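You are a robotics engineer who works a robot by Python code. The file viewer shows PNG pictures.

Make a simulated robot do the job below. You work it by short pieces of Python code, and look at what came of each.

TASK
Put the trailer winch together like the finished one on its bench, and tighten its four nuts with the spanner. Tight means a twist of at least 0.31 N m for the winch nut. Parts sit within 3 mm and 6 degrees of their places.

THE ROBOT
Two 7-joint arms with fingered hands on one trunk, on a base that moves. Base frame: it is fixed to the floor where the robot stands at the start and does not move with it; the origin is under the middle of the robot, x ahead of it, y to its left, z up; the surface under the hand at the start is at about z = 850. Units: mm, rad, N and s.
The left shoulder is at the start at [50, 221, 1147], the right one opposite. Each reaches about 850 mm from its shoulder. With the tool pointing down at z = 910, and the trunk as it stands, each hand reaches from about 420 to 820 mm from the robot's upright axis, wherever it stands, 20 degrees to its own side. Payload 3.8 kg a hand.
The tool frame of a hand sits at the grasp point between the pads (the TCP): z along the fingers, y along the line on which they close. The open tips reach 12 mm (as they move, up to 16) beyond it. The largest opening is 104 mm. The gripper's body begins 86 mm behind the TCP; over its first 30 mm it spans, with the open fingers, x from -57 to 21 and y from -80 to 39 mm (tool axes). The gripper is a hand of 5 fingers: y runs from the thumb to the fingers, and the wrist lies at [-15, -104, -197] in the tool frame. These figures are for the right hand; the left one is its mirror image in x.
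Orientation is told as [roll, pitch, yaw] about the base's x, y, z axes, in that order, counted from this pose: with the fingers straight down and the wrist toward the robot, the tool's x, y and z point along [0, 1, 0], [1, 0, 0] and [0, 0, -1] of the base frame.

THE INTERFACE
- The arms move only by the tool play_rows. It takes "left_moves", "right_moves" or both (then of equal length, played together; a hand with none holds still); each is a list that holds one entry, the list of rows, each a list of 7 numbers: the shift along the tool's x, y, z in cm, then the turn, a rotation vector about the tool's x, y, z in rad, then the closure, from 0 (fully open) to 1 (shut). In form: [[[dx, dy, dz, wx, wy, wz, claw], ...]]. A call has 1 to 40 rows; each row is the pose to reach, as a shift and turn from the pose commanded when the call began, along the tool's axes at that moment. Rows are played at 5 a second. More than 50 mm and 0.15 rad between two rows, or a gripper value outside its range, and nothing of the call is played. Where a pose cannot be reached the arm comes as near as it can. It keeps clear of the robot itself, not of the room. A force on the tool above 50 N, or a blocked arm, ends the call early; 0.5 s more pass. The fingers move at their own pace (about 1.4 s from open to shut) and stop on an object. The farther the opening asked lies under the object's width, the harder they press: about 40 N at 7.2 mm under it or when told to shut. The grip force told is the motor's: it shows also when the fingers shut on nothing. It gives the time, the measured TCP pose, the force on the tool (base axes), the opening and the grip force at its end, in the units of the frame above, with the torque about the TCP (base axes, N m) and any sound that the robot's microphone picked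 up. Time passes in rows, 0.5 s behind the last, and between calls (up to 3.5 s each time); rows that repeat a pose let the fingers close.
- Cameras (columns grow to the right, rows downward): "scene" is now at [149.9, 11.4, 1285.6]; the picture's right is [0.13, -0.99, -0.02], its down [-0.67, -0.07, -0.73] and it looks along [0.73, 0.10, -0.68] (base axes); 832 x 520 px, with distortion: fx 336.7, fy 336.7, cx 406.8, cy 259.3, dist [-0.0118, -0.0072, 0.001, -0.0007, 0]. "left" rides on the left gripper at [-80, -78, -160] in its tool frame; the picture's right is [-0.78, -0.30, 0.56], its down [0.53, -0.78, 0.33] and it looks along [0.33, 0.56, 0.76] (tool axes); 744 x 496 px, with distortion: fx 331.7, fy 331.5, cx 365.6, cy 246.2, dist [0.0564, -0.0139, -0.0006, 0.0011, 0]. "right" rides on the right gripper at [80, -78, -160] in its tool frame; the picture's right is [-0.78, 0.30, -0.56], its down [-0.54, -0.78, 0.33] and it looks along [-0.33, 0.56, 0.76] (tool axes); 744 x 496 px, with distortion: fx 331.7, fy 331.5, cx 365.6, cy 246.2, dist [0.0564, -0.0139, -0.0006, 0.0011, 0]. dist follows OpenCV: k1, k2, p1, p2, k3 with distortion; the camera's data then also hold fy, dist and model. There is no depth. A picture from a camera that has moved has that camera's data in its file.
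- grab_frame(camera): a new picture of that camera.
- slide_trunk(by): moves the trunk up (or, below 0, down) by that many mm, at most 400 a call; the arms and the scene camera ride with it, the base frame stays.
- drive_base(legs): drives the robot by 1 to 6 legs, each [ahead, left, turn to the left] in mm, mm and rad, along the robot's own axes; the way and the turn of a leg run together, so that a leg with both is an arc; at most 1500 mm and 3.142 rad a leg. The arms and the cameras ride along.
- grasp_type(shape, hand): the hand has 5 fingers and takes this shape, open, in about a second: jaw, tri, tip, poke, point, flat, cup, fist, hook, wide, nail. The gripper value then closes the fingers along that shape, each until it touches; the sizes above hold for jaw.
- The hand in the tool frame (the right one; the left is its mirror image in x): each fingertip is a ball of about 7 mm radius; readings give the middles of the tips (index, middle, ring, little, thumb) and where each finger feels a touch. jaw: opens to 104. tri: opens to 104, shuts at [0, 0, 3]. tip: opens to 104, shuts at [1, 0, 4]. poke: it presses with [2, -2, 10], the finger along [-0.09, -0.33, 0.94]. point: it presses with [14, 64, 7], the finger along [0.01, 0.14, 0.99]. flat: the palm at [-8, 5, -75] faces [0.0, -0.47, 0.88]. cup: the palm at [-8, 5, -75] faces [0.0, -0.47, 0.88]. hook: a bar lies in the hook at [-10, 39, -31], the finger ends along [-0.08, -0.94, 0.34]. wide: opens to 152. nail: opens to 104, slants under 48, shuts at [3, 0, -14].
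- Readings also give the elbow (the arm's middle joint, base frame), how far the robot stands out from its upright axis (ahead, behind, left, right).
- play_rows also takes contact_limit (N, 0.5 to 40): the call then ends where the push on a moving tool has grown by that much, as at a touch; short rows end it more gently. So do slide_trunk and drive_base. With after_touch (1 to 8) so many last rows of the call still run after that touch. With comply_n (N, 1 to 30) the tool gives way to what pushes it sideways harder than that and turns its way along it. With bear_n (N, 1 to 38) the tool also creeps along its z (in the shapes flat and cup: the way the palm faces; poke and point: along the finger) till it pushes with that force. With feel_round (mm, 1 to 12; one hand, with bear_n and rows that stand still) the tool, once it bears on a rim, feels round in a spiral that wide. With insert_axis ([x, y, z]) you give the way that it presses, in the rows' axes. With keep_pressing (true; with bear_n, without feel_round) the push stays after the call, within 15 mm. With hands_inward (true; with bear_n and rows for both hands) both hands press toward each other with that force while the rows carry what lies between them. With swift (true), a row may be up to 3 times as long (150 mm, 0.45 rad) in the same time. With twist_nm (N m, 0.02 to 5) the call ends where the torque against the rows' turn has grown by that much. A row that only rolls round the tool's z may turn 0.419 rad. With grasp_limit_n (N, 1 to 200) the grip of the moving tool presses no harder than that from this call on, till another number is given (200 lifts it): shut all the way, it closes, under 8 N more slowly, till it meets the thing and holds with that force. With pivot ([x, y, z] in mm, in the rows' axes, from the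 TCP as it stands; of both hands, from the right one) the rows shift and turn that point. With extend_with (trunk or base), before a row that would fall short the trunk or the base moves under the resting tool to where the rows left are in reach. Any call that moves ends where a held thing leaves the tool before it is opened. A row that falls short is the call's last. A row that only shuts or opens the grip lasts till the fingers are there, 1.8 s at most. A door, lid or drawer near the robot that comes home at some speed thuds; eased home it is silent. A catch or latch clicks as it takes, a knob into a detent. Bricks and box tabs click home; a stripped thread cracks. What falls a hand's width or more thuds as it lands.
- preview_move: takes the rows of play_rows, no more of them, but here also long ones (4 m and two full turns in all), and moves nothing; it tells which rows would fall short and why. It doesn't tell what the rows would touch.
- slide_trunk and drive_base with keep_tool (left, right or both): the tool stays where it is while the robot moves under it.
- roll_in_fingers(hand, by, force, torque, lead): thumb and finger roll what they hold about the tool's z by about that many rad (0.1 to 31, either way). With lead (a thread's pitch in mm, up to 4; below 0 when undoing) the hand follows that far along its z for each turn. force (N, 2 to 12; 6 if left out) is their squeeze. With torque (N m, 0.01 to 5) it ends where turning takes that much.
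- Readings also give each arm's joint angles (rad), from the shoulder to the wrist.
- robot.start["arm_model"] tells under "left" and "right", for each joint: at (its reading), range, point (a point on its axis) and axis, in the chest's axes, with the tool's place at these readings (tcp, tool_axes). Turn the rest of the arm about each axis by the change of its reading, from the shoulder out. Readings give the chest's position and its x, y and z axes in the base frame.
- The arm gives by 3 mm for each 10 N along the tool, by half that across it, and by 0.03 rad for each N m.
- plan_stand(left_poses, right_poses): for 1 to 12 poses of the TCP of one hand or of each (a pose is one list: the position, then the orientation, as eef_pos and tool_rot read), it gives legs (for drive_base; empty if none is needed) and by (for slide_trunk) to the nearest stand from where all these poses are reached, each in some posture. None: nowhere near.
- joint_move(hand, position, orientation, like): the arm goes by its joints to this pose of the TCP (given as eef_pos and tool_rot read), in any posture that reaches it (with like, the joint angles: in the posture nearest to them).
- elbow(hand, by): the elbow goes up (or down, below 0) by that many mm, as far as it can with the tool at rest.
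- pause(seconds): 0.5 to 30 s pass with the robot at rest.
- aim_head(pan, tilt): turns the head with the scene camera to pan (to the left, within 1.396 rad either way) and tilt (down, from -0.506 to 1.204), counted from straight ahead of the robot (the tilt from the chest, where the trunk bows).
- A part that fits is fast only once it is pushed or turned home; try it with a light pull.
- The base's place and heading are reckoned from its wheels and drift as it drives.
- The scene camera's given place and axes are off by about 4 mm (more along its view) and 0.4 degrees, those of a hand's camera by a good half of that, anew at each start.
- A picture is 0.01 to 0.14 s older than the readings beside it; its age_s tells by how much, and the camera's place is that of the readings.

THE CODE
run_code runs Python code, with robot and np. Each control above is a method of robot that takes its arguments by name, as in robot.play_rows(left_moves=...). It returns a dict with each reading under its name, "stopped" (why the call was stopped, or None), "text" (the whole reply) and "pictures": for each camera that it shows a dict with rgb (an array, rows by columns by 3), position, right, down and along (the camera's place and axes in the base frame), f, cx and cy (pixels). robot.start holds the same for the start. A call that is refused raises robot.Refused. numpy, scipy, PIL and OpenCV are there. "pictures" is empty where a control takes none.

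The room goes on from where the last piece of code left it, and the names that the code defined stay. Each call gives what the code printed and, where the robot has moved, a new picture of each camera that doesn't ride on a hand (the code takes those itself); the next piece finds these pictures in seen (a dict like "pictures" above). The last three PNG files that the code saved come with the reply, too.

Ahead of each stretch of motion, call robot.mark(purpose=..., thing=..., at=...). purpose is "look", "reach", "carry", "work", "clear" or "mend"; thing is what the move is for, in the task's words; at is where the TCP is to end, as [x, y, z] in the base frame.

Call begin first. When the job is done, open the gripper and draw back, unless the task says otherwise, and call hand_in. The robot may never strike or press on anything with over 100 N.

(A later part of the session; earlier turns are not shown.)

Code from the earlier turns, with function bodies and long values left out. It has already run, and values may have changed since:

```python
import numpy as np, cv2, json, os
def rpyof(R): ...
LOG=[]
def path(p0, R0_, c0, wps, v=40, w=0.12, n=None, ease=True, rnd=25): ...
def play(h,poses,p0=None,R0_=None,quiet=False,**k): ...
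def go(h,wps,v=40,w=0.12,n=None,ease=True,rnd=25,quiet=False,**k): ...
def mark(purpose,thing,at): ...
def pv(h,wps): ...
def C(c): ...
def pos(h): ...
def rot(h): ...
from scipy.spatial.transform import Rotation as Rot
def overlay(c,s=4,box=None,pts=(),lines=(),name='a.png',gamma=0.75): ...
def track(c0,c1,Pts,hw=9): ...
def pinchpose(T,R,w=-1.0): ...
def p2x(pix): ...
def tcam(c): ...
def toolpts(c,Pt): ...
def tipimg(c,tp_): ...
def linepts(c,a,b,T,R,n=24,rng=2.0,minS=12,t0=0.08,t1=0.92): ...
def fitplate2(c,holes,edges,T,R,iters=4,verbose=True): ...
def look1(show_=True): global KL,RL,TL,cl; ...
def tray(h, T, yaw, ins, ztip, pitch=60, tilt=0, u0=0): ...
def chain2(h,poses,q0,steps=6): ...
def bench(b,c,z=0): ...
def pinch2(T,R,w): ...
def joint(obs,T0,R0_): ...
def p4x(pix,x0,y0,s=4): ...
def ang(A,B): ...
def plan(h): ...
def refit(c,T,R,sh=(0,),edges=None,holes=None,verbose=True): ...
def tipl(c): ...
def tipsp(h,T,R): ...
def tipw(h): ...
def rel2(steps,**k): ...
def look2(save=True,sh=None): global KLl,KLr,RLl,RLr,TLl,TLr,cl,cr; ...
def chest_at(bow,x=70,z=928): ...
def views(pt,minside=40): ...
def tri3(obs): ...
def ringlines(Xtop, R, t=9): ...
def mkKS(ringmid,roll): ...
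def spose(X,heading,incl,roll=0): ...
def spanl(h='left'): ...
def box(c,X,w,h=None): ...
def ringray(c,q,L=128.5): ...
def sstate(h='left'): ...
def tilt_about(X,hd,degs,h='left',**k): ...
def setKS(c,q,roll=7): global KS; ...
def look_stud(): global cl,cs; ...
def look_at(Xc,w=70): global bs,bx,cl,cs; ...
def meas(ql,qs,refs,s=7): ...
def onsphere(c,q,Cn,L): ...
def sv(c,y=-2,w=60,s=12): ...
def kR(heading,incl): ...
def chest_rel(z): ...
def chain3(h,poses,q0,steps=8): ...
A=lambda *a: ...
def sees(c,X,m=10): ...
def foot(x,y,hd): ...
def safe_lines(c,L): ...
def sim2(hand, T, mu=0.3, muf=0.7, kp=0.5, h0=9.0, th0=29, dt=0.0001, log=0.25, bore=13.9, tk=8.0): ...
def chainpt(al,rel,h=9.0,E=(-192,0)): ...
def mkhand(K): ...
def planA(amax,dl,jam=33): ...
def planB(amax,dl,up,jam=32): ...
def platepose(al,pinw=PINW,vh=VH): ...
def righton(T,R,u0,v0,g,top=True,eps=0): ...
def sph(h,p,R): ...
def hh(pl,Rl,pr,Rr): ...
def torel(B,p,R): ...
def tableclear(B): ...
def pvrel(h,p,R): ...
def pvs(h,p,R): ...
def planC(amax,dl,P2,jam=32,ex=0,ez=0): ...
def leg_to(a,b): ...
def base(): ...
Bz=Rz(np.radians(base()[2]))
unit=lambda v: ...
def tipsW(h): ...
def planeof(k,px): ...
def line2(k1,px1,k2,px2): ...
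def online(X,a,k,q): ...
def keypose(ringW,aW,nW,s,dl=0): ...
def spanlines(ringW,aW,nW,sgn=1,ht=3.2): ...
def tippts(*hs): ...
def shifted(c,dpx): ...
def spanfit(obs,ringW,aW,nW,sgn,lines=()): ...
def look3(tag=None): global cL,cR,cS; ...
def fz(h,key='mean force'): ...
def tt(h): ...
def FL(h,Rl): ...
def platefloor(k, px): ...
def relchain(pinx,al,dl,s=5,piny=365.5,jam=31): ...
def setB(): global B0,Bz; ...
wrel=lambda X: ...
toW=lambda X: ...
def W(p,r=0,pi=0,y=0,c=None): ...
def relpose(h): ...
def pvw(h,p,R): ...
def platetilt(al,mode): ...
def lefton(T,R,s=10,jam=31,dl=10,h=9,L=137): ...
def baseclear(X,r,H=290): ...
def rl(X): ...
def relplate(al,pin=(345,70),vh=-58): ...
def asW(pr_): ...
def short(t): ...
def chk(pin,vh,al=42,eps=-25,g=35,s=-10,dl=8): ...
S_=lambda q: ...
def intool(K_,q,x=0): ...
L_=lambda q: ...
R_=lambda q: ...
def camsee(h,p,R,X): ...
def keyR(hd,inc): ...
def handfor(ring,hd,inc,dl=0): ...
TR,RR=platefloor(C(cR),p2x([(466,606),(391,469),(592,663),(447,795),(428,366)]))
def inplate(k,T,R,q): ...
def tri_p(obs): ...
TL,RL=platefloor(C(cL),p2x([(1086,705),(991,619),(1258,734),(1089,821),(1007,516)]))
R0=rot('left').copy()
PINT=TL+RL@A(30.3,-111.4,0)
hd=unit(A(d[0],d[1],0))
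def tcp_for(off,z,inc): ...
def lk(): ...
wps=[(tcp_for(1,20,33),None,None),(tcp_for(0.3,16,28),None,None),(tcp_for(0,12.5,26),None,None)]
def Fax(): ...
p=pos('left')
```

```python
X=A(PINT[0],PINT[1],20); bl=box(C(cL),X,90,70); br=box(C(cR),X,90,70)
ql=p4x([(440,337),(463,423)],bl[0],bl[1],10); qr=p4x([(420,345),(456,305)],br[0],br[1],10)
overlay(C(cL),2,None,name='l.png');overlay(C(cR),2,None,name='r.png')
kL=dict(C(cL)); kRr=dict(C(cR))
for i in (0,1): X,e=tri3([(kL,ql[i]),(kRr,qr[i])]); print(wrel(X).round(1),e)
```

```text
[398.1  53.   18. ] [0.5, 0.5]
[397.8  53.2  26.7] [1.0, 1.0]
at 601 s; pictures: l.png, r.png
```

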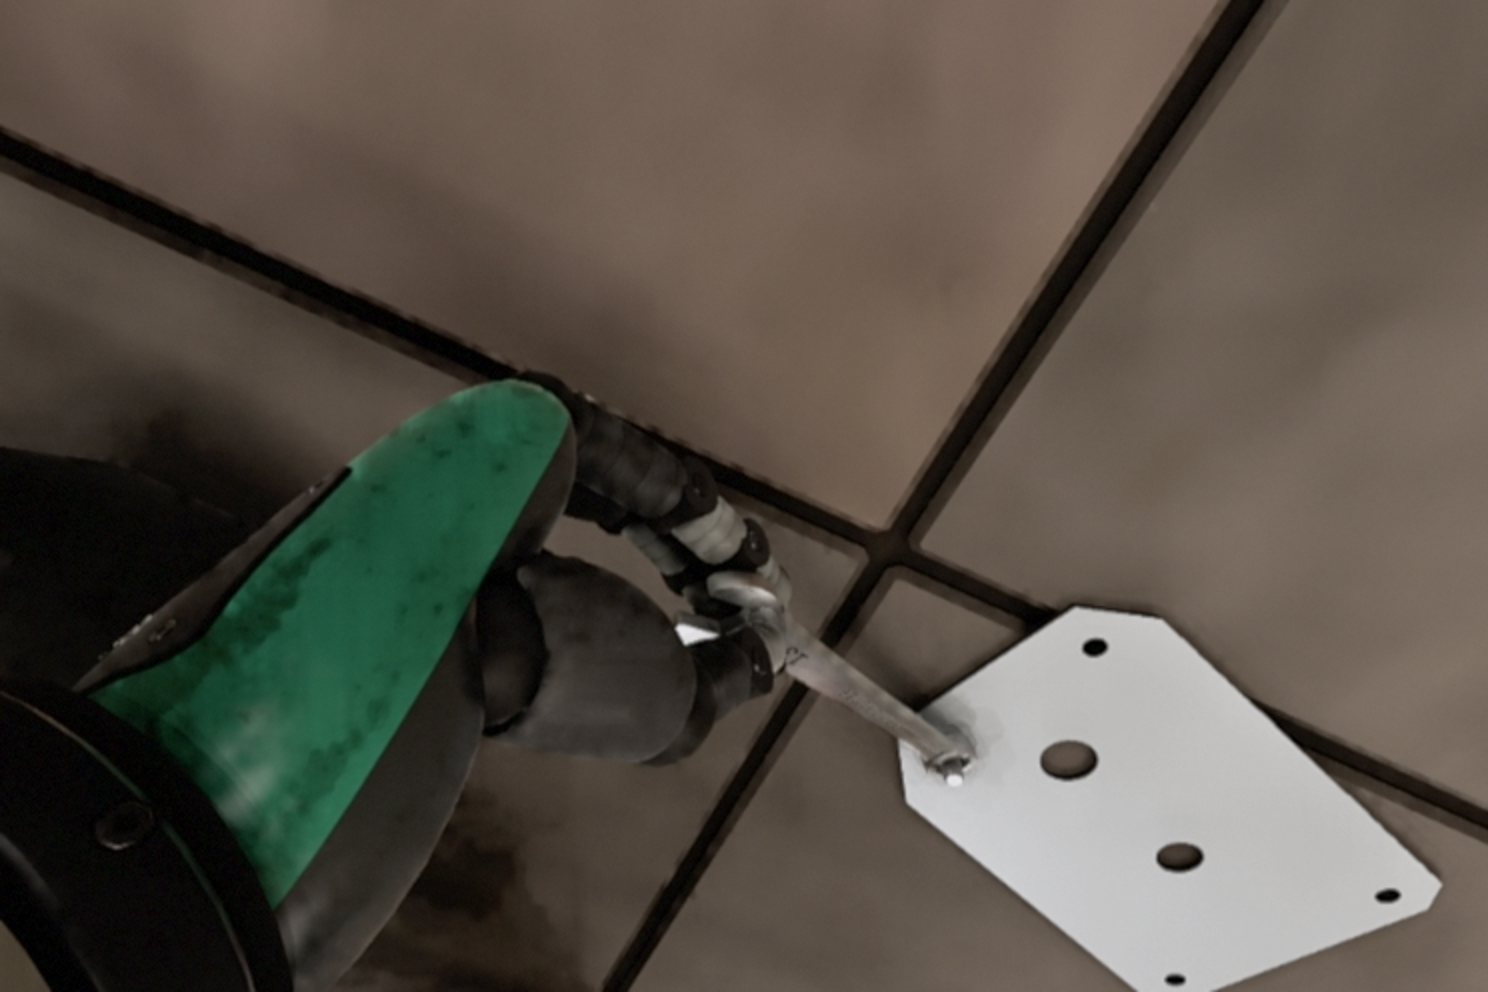

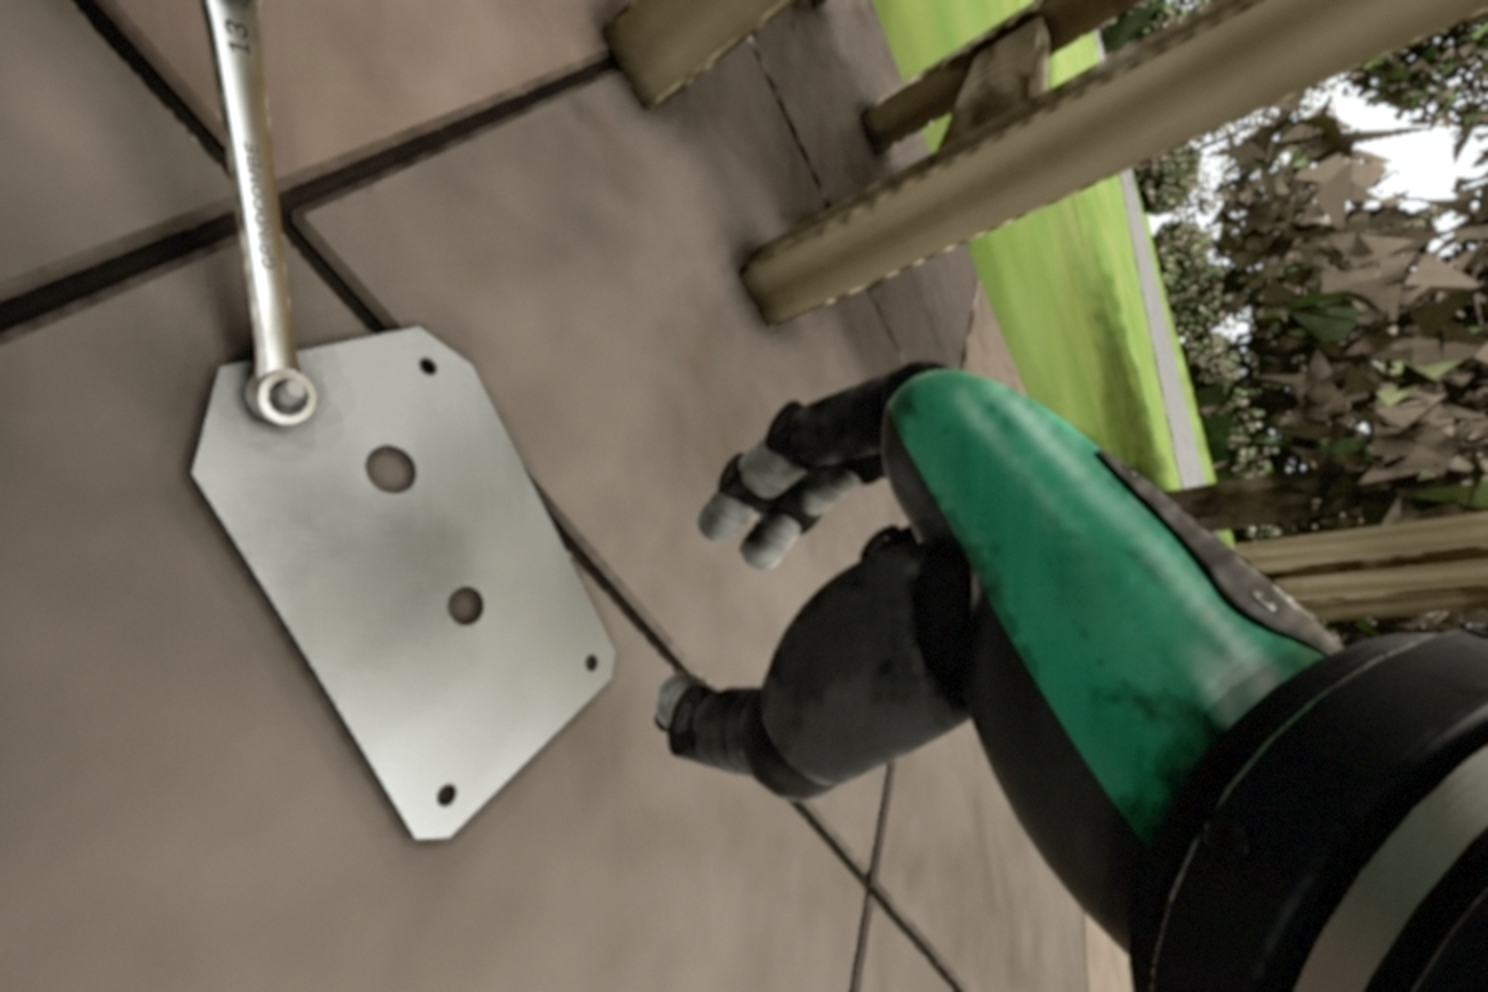

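```python
TP=(TL+TR)/2; TP[2]=4; RP=RR.copy()
uP,vP=RP[:,0],RP[:,1]
EP=TP+RP@A(0,80.3,-4)
G=pos('left')+rot('left')@A(0,-1.3,3); RC=A(PINT[0],PINT[1],12)
d=RC-G; Lr=np.linalg.norm(d)-0.6; hd=unit(A(d[0],d[1],0)); print(Lr,np.degrees(np.arcsin(-d[2]/Lr)))
pj=tcp_for(0,13,31.5)
def liftpose(al,p=None,R=None):
    Q=Rot.from_rotvec(-uP*np.radians(al)).as_matrix()
    return EP+Q@((pj if p is None else p)-EP),Q@(R0 if R is None else R)
print([ (wrel(liftpose(a)[0]).round(1),np.degrees(rpyof(Bz.T@liftpose(a)[1])).round(1)) for a in (0,10,20,30,42)])
print(short(pv('left',[liftpose(a) for a in (0,5,10,15,20,25,30,36,42)])))
mark('mend','top plate',liftpose(8)[0])
go('left',[(pj,R0,None)]+[(*liftpose(a),None) for a in (4,8)],v=7,rnd=2)
print(Fax()); look3(); overlay(C(cL),2,None,name='l.png');overlay(C(cR),2,None,name='r.png');overlay(C(cL),5,(330,260,530,420),name='s.png')
```

```text
142.2776472138403 26.092012361490607
[(array([351.1, 166.9,  88.2]), array([  0.5,  51.8, 114.2])), (array([362.2, 150.2, 141.1]), array([  2.6,  41.9, 115.8])), (array([378.2, 126.1, 189.8]), array([  4.2,  32. , 116.8])), (array([398.7,  95.3, 232.7]), array([  5.5,  22.1, 117.4])), (array([428.2,  50.9, 274.7]), array([  6.8,  10.1, 117.7]))]
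every row is in reach
left t 603.2 pos [-66.9, 779.6, 129.9] rot [ 2.1 43.8 71.6] F [-0.1, 0.2, -1.0] T [0.03, 0.0, -0.05] w 1.4 g 10.8 stopped None
   | left_touch: [[-8.5, 3.7, 3.7], [7.9, 2.7, 4.4], -, -, [-0.5, -2.6, 3.9]]
   | left joints allow a turn about the tool's z of: [1.222, -1.222]
[-0.2 -0.2 -1. ]
at 603 s; pictures: scene, l.png, r.png, s.png
```

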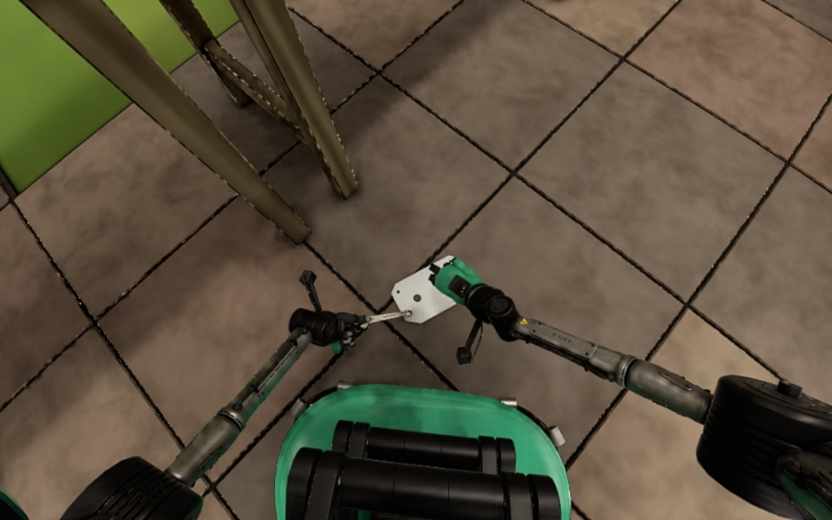

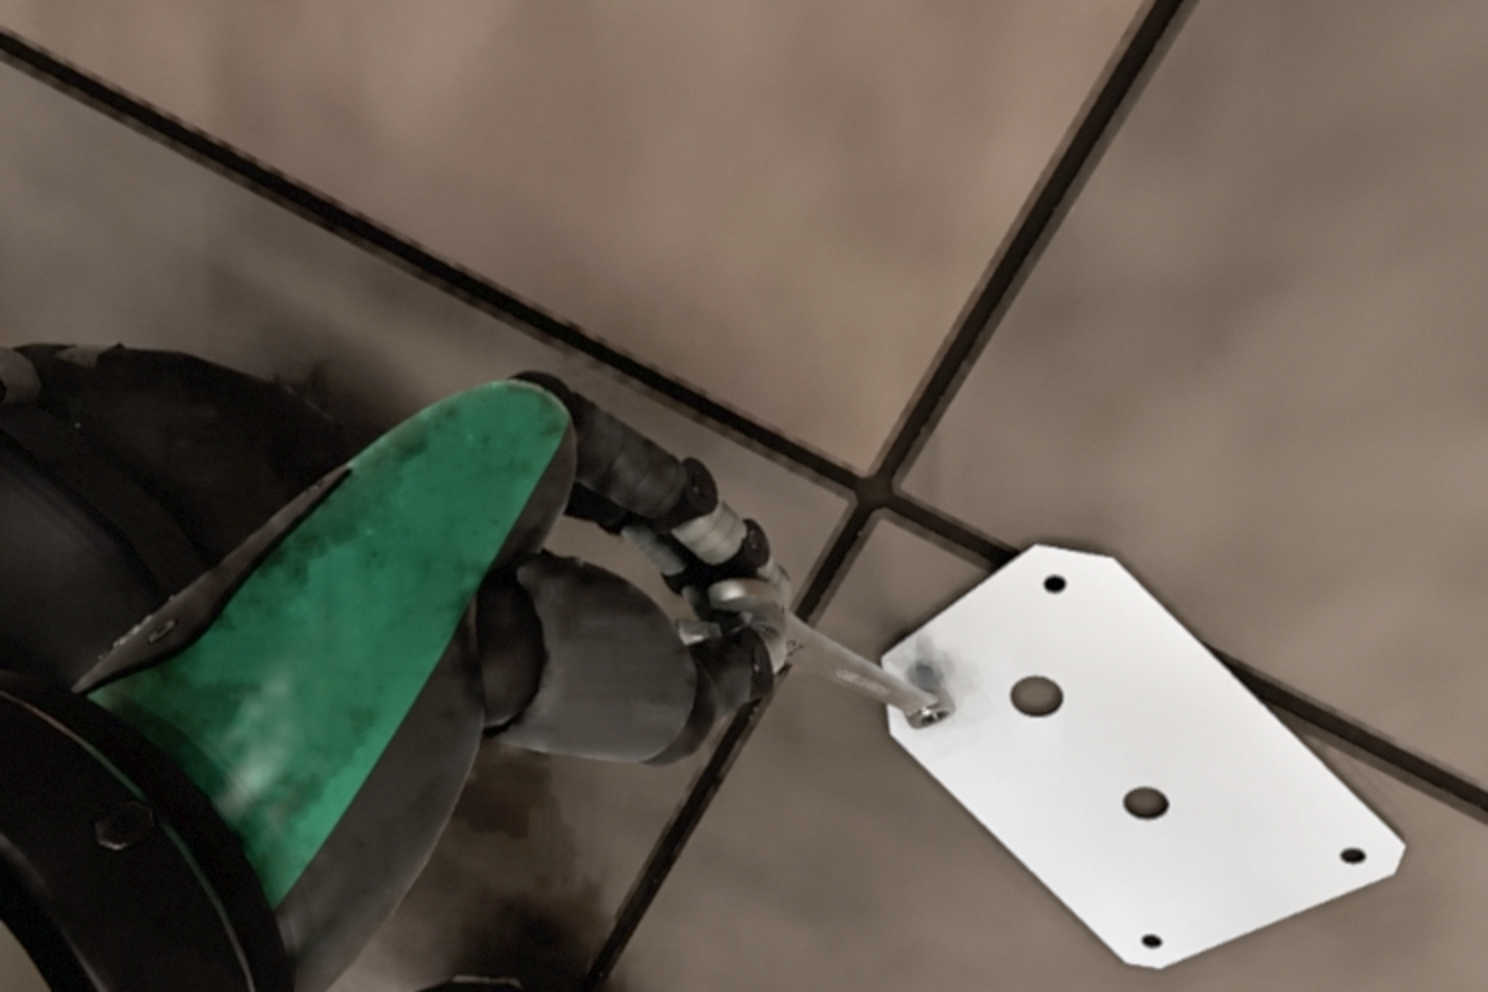

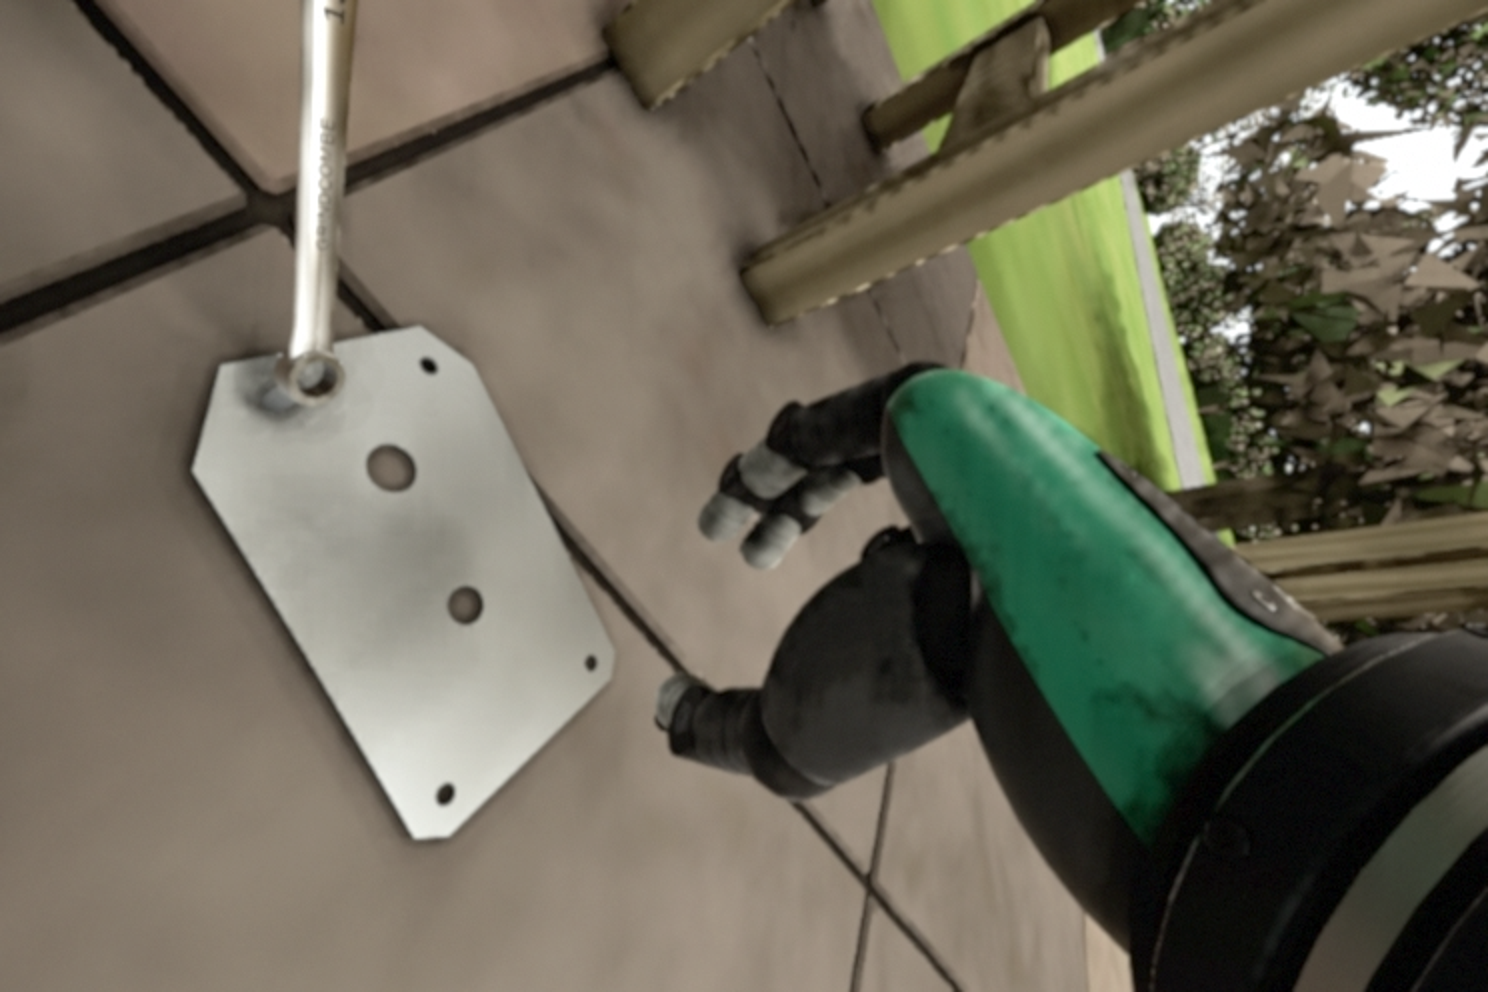

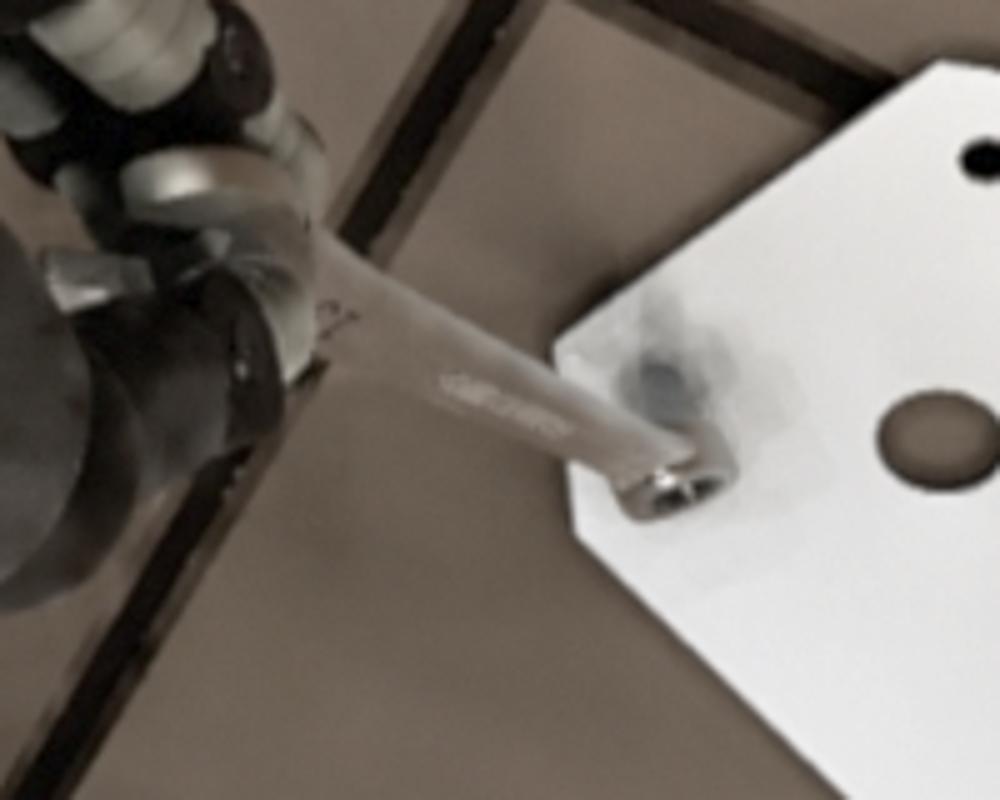

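```python
X=A(PINT[0],PINT[1],25); bl=box(C(cL),X,70,60); br=box(C(cR),X,70,60)
overlay(C(cL),12,bl,name='l.png',gamma=1.0);overlay(C(cR),12,br,name='r.png',gamma=1.0)
print(bl,br)
for r in LOG[-1:]: print(r['text'])
```

```text
(428, 320, 498, 380) (114, 167, 184, 227)
time: 603.2
left_eef_pos: [-66.9, 779.6, 129.9]
left_tool_rot: [0.037, 0.764, 1.25]
left_wrist_force: [-0.1, 0.2, -1.0]
left_wrist_torque: [0.03, 0.0, -0.05]
left_gripper_width: 1.4
left_gripper_force: 10.8
left_shape: tri
left_fingertips: [[-8.0, 7.5, 4.0], [7.2, 6.8, 4.8], [24.9, -4.2, -66.7], [37.1, -5.9, -70.6], [-0.8, -7.8, 1.7]]
left_touch: [[-8.5, 3.7, 3.7], [7.9, 2.7, 4.4], -, -, [-0.5, -2.6, 3.9]]
left_joint angles: [0.288, 0.223, -0.36, 1.169, 0.295, -0.799, 2.204]
left_elbow: [-169.1, 1038.1, 583.1]
right_eef_pos: [-131.4, 563.6, 174.7]
right_tool_rot: [-0.309, -0.086, 0.318]
right_wrist_force: [0.2, -0.9, -0.8]
right_wrist_torque: [0.0, 0.03, 0.0]
right_gripper_width: 40.7
right_gripper_force: 0.1
right_shape: tri
right_fingertips: [[8.9, 28.3, 3.2], [-10.2, 28.8, 4.0], [-25.2, -7.1, -56.6], [-37.4, -8.4, -62.1], [-0.3, -27.0, 3.0]]
right_joint angles: [0.862, 0.403, -1.435, 1.094, -0.836, -0.232, 1.143]
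right_elbow: [-475.7, 520.7, 603.7]
left joints allow a turn about the tool's z of: [1.222, -1.222]
trunk travel left (down, up): [2.0, 458.0]
robot x, y, heading: [-434.0, 915.0, -0.765]
stands out: [508.0, 376.0, 343.0, 381.0]
chest position: [-351.9, 831.9, 887.9]
chest axes: [[0.6168, -0.5944, -0.516], [0.6939, 0.7201, 0.0], [0.3716, -0.358, 0.8566]]
head pan, tilt: [0.099, 0.752]
at 603 s; pictures: l.png, r.png
```

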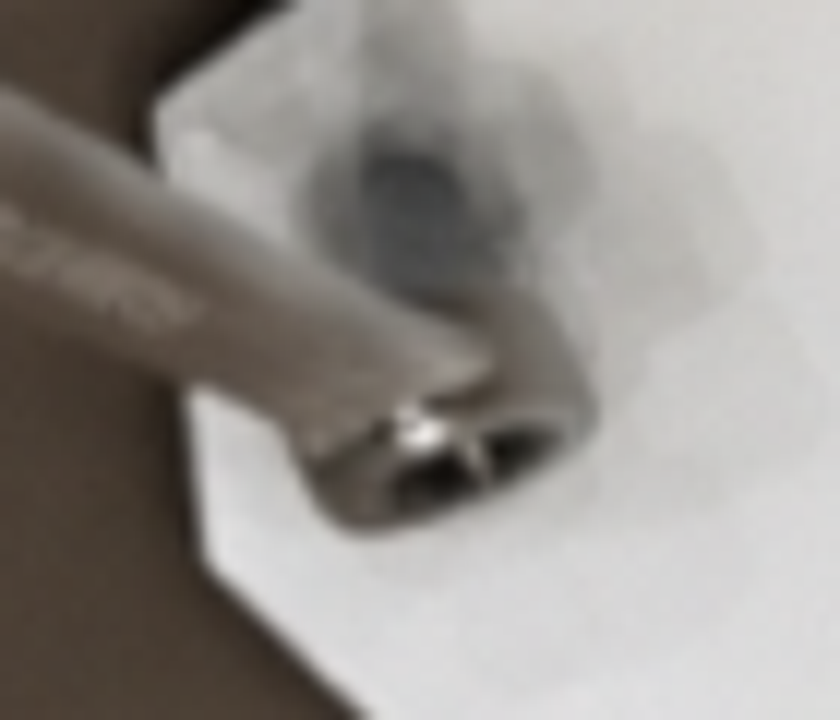

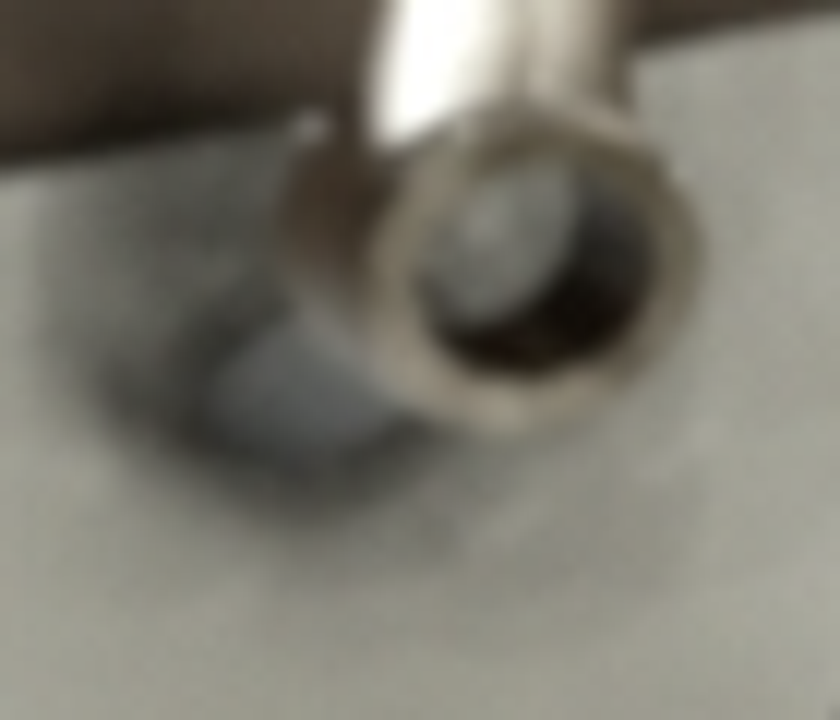

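```python
TL,RL=platefloor(C(cL),p2x([(1146,803),(1037,696),(1353,855),(1152,941),(1055,583)]))
TR,RR=platefloor(C(cR),p2x([(465,605),(391,468),(591,663),(446,794),(429,365)]))
kL=dict(C(cL)); kRr=dict(C(cR))
ql=p4x([(465,465)],bl[0],bl[1],12); qr=p4x([(538,268)],br[0],br[1],12)
Xp,e=tri_p([inplate(kL,TL,RL,ql[0]),inplate(kRr,TR,RR,qr[0])]); print(Xp,e)
ringT=TL+RL@Xp; print('tool',(ringT-pos('left'))@rot('left'))
G=pos('left')+rot('left')@A(0,-1.3,3); d=ringT-G; print(np.linalg.norm(d),np.degrees(np.arcsin(-d[2]/np.linalg.norm(d))))
```

```text
res 0.3 scale 1.001 pin rel [398.   54.7   4. ] v rel -56.65179234946834
res 0.4 scale 1.002 pin rel [396.5  55.5   4. ] v rel -56.66518034840345
[  28.85 -109.76   34.48] [0.0, 0.0]
tool [  0.36 -16.9  142.91]
140.7740188283547 39.82347008542859
at 603 s; pictures: none, as the robot has not moved
```

```python
PINT=TL+RL@A(30.3,-111.4,0)
nrm=hd*np.sin(np.radians(41.5))+A(0,0,np.cos(np.radians(41.5)))
ringC=ringT-4*nrm; d=ringC-G; Lr=np.linalg.norm(d); hd=unit(A(d[0],d[1],0)); inc0=np.degrees(np.arcsin(-d[2]/Lr)); print(Lr,inc0,(ringC-PINT)@hd,ringC[2])
side=np.cross(A(0,0,1),hd)
R8=rot('left').copy(); pitch8=np.degrees(np.arcsin(-R8[2,2])); print(pitch8)
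def hp_(off,z,inc,pitch):
    i=np.radians(inc); rc=A(PINT[0],PINT[1],z)+hd*off
    R=Rot.from_rotvec(side*np.radians(pitch-pitch8)).as_matrix()@R8
    return rc-Lr*(hd*np.cos(i)-A(0,0,np.sin(i)))-R@A(0,-1.3,3),R,None
wps=[hp_(3.6,ringC[2]+2,inc0,pitch8),hp_(3.3,22,inc0,pitch8),hp_(2,21,36,44)]
print([(wrel(w[0]).round(1),np.degrees(rpyof(Bz.T@w[1])).round(1)) for w in wps+[hp_(0,12,26,38)]],relpose('left'))
print(short(pv('left',[w[:2] for w in wps+[hp_(0,20,28,40),hp_(0,12,26,38)]])))
mark('mend','top plate',wps[-1][0])
go('left',wps,v=4,rnd=1.5,contact_limit=4)
lk()
```

```text
140.7138298075013 41.45170203793914 -1.31608611801572 35.48368535284309
46.18511000883693
[(array([358.7, 151.5, 131.9]), array([  2.1,  43.8, 115.5])), (array([358.6, 151.8, 116.4]), array([  2.1,  43.8, 115.5])), (array([354.9, 160.8, 104.9]), array([  2.3,  46. , 115.6])), (array([349.3, 174.4,  74.5]), array([  2.8,  51.9, 116. ]))] (array([358.5, 156.7, 129.9]), array([  2.1,  43.8, 115.5]))
every row is in reach
left t 606.2 pos [-66.8, 783.3, 104.4] rot [ 2.5 46.  72. ] F [0.0, -0.6, 0.2] T [0.04, 0.02, 0.05] w 0.8 g 11.0 stopped None
   | left_touch: [[-8.1, 3.1, 4.0], [8.0, 2.2, 4.2], -, -, [-1.0, -2.8, 3.2]]
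   | left joints allow a turn about the tool's z of: [0.873, -0.873]
[-8.1, 3.1, 4.0] [8.0, 2.2, 4.2] [-1.0, -2.8, 3.2] (array([356. , 159.4, 104.4]), array([  2.5,  46. , 115.8]))
at 606 s; pictures: scene, l.png, r.png, s.png
```

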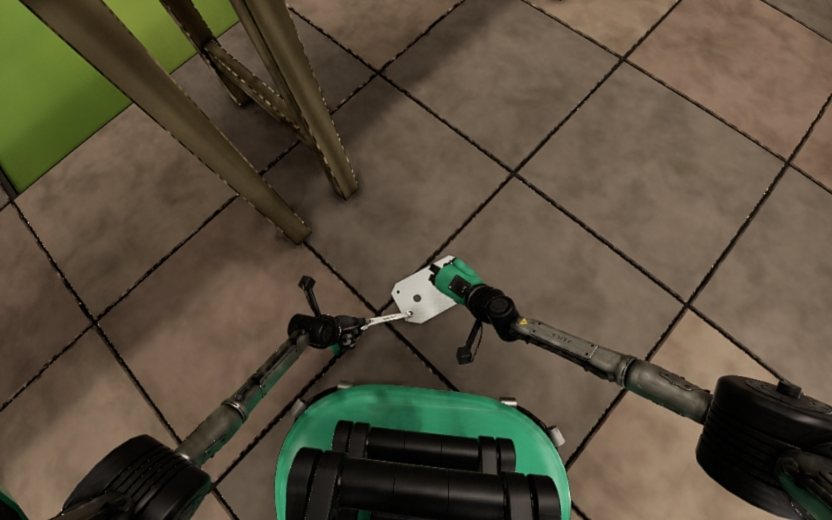

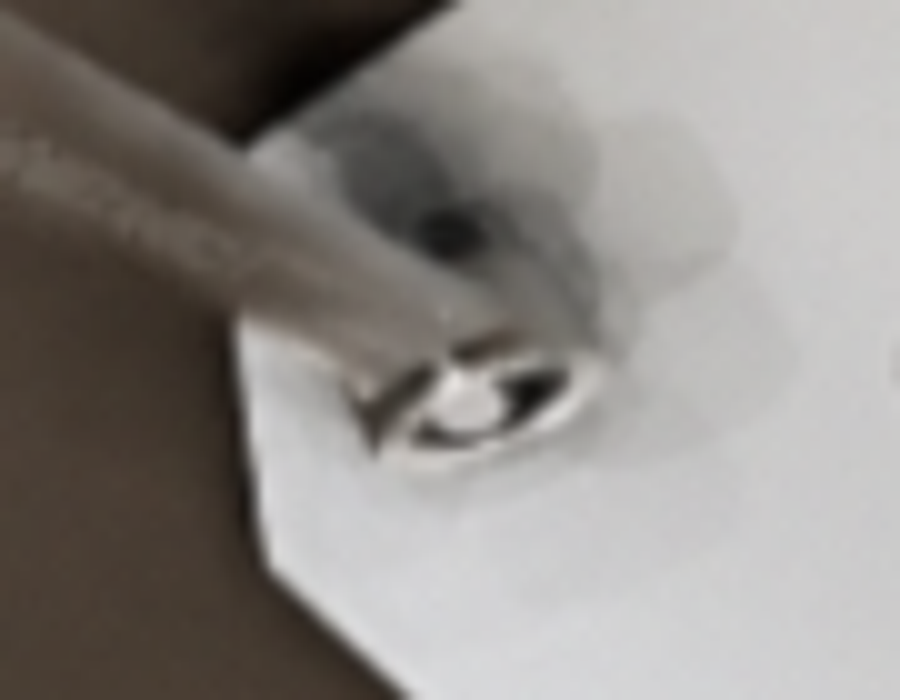

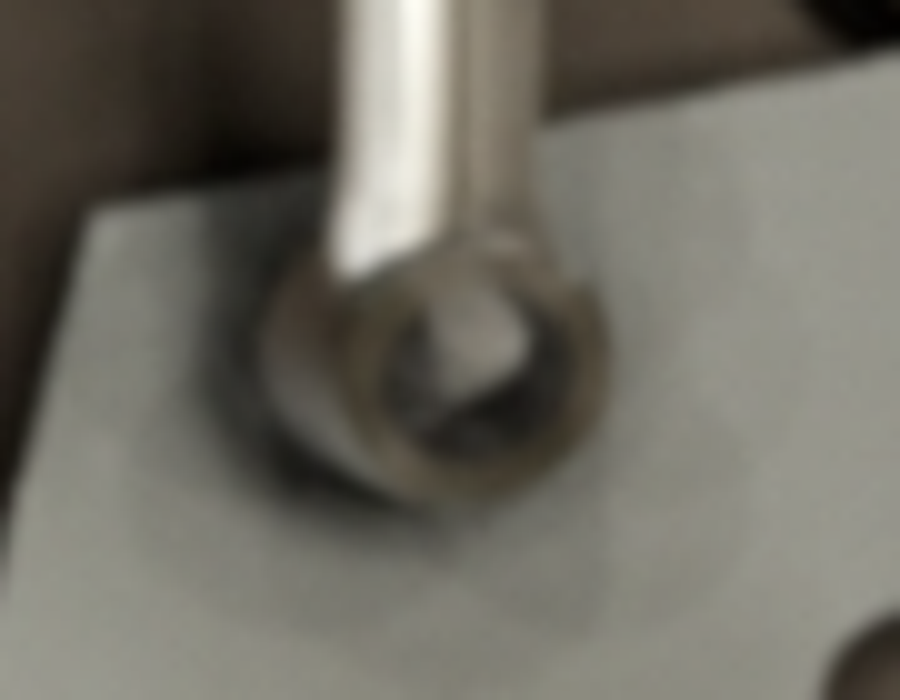

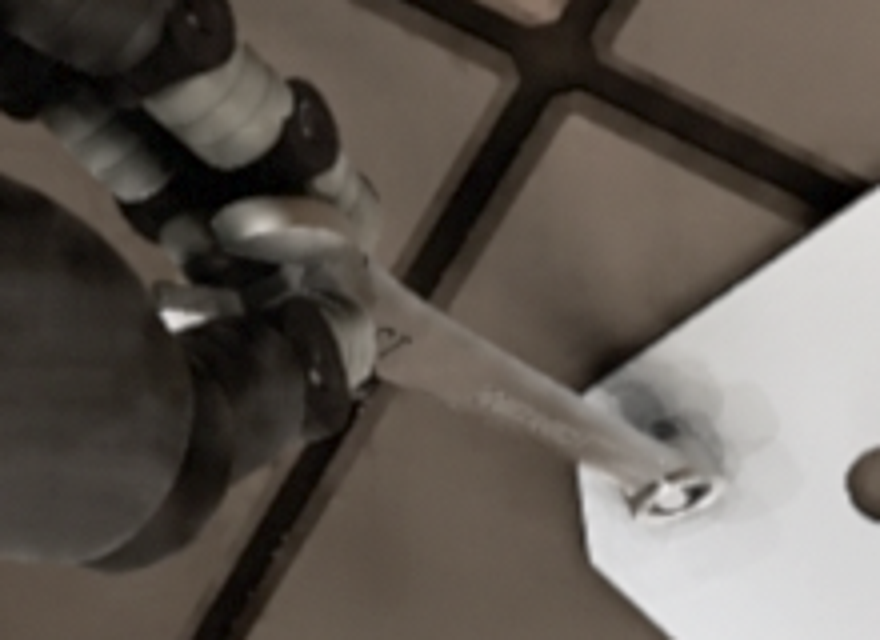

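```python
wps=[hp_(0.3,20,30,42),hp_(-1,17,27,39.5),hp_(-0.8,12,26,38.5)]
print(short(pv('left',[w[:2] for w in wps])))
mark('mend','top plate',wps[-1][0])
go('left',wps,v=5,rnd=1.5,contact_limit=6)
print(Fax()); lk()
```

```text
every row is in reach
left t 608.9 pos [-62.4, 799.5, 75.3] rot [ 2.5 51.4 72.1] F [-0.6, -0.6, 0.0] T [0.0, 0.03, -0.01] w 0.7 g 11.6 stopped None
   | left_touch: [[-8.4, 3.3, 3.0], [8.0, 1.9, 3.6], -, -, [-0.6, -3.2, 4.8]]
   | left joints allow a turn about the tool's z of: [0.698, -0.349]
[ 0.8 -0.3  0. ]
[-8.4, 3.3, 3.0] [8.0, 1.9, 3.6] [-0.6, -3.2, 4.8] (array([347.9, 174.2,  75.3]), array([  2.5,  51.4, 115.9]))
at 609 s; pictures: scene, l.png, r.png, s.png
```

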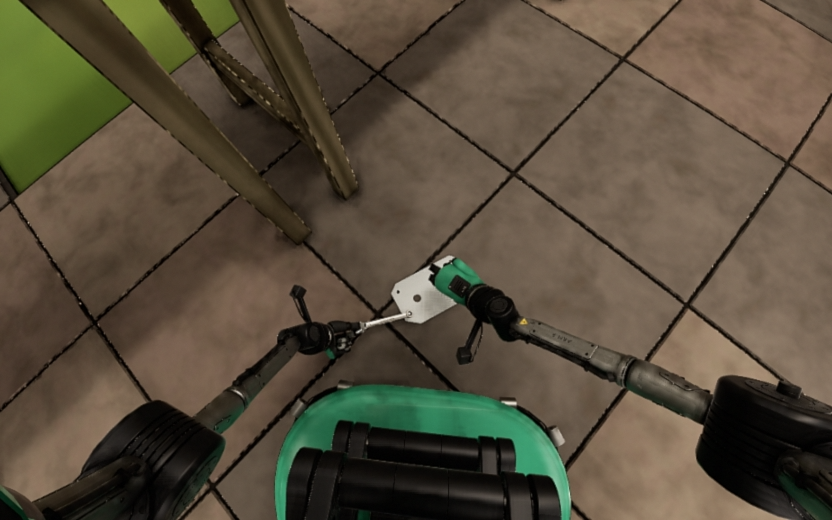

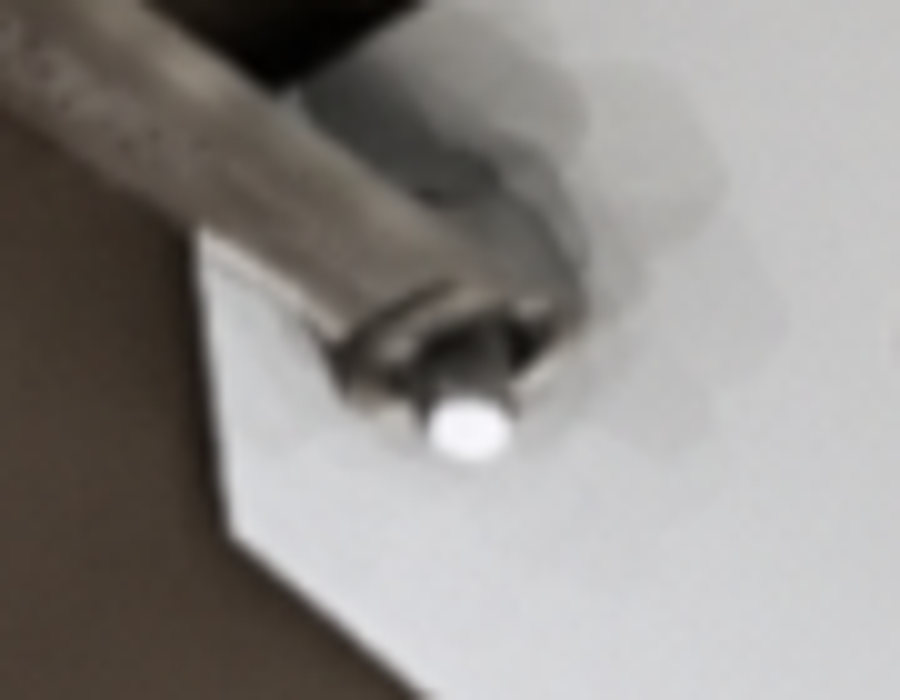

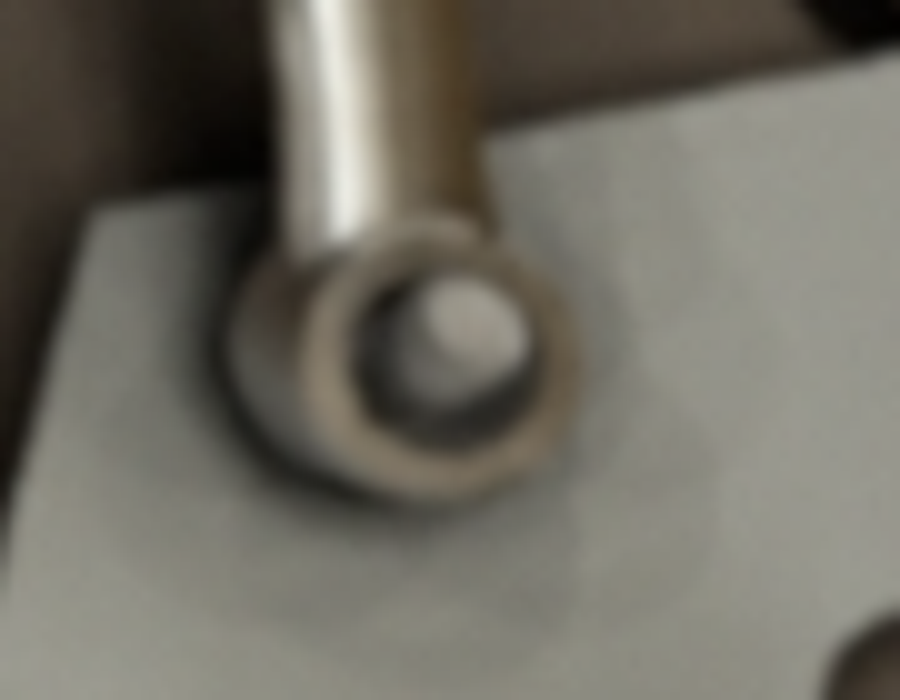

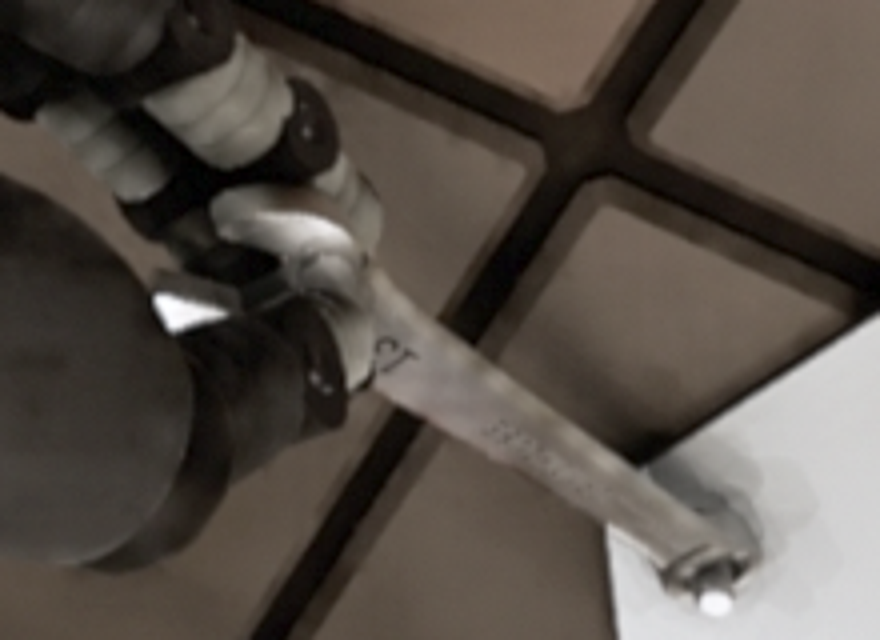

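```python
def holdend(poses,n=3): return poses+[poses[-1]]*n
wps=[hp_(0.8,12,29,42.5),hp_(1.3,12.3,32,46),hp_(1.6,12.6,36,50)]
mark('mend','top plate',wps[-1][0])
play('left',holdend(path(pos('left'),rot('left'),1,wps,v=4,rnd=1.5),2))
print(Fax()); lk()
```

```text
left t 611.9 pos [-64.0, 785.5, 96.5] rot [ 1.9 40.2 71. ] F [0.3, 0.8, 0.2] T [-0.02, -0.02, -0.02] w 2.4 g 10.6 stopped None
   | left_mean force: [0.54, 1.12, -0.02]
   | left_touch: [[-8.3, 3.0, 2.7], [8.8, 4.1, 2.9], -, -, [-0.1, -3.1, 3.9]]
   | right_mean force: [0.09, -0.02, -0.04]
   | left joints allow a turn about the tool's z of: [0.698, -0.873]
[-1.2  0.1 -0. ]
[-8.3, 3.0, 2.7] [8.8, 4.1, 2.9] [-0.1, -3.1, 3.9] (array([356.5, 163. ,  96.5]), array([  1.9,  40.2, 114.8]))
at 612 s; pictures: scene, l.png, r.png, s.png
```

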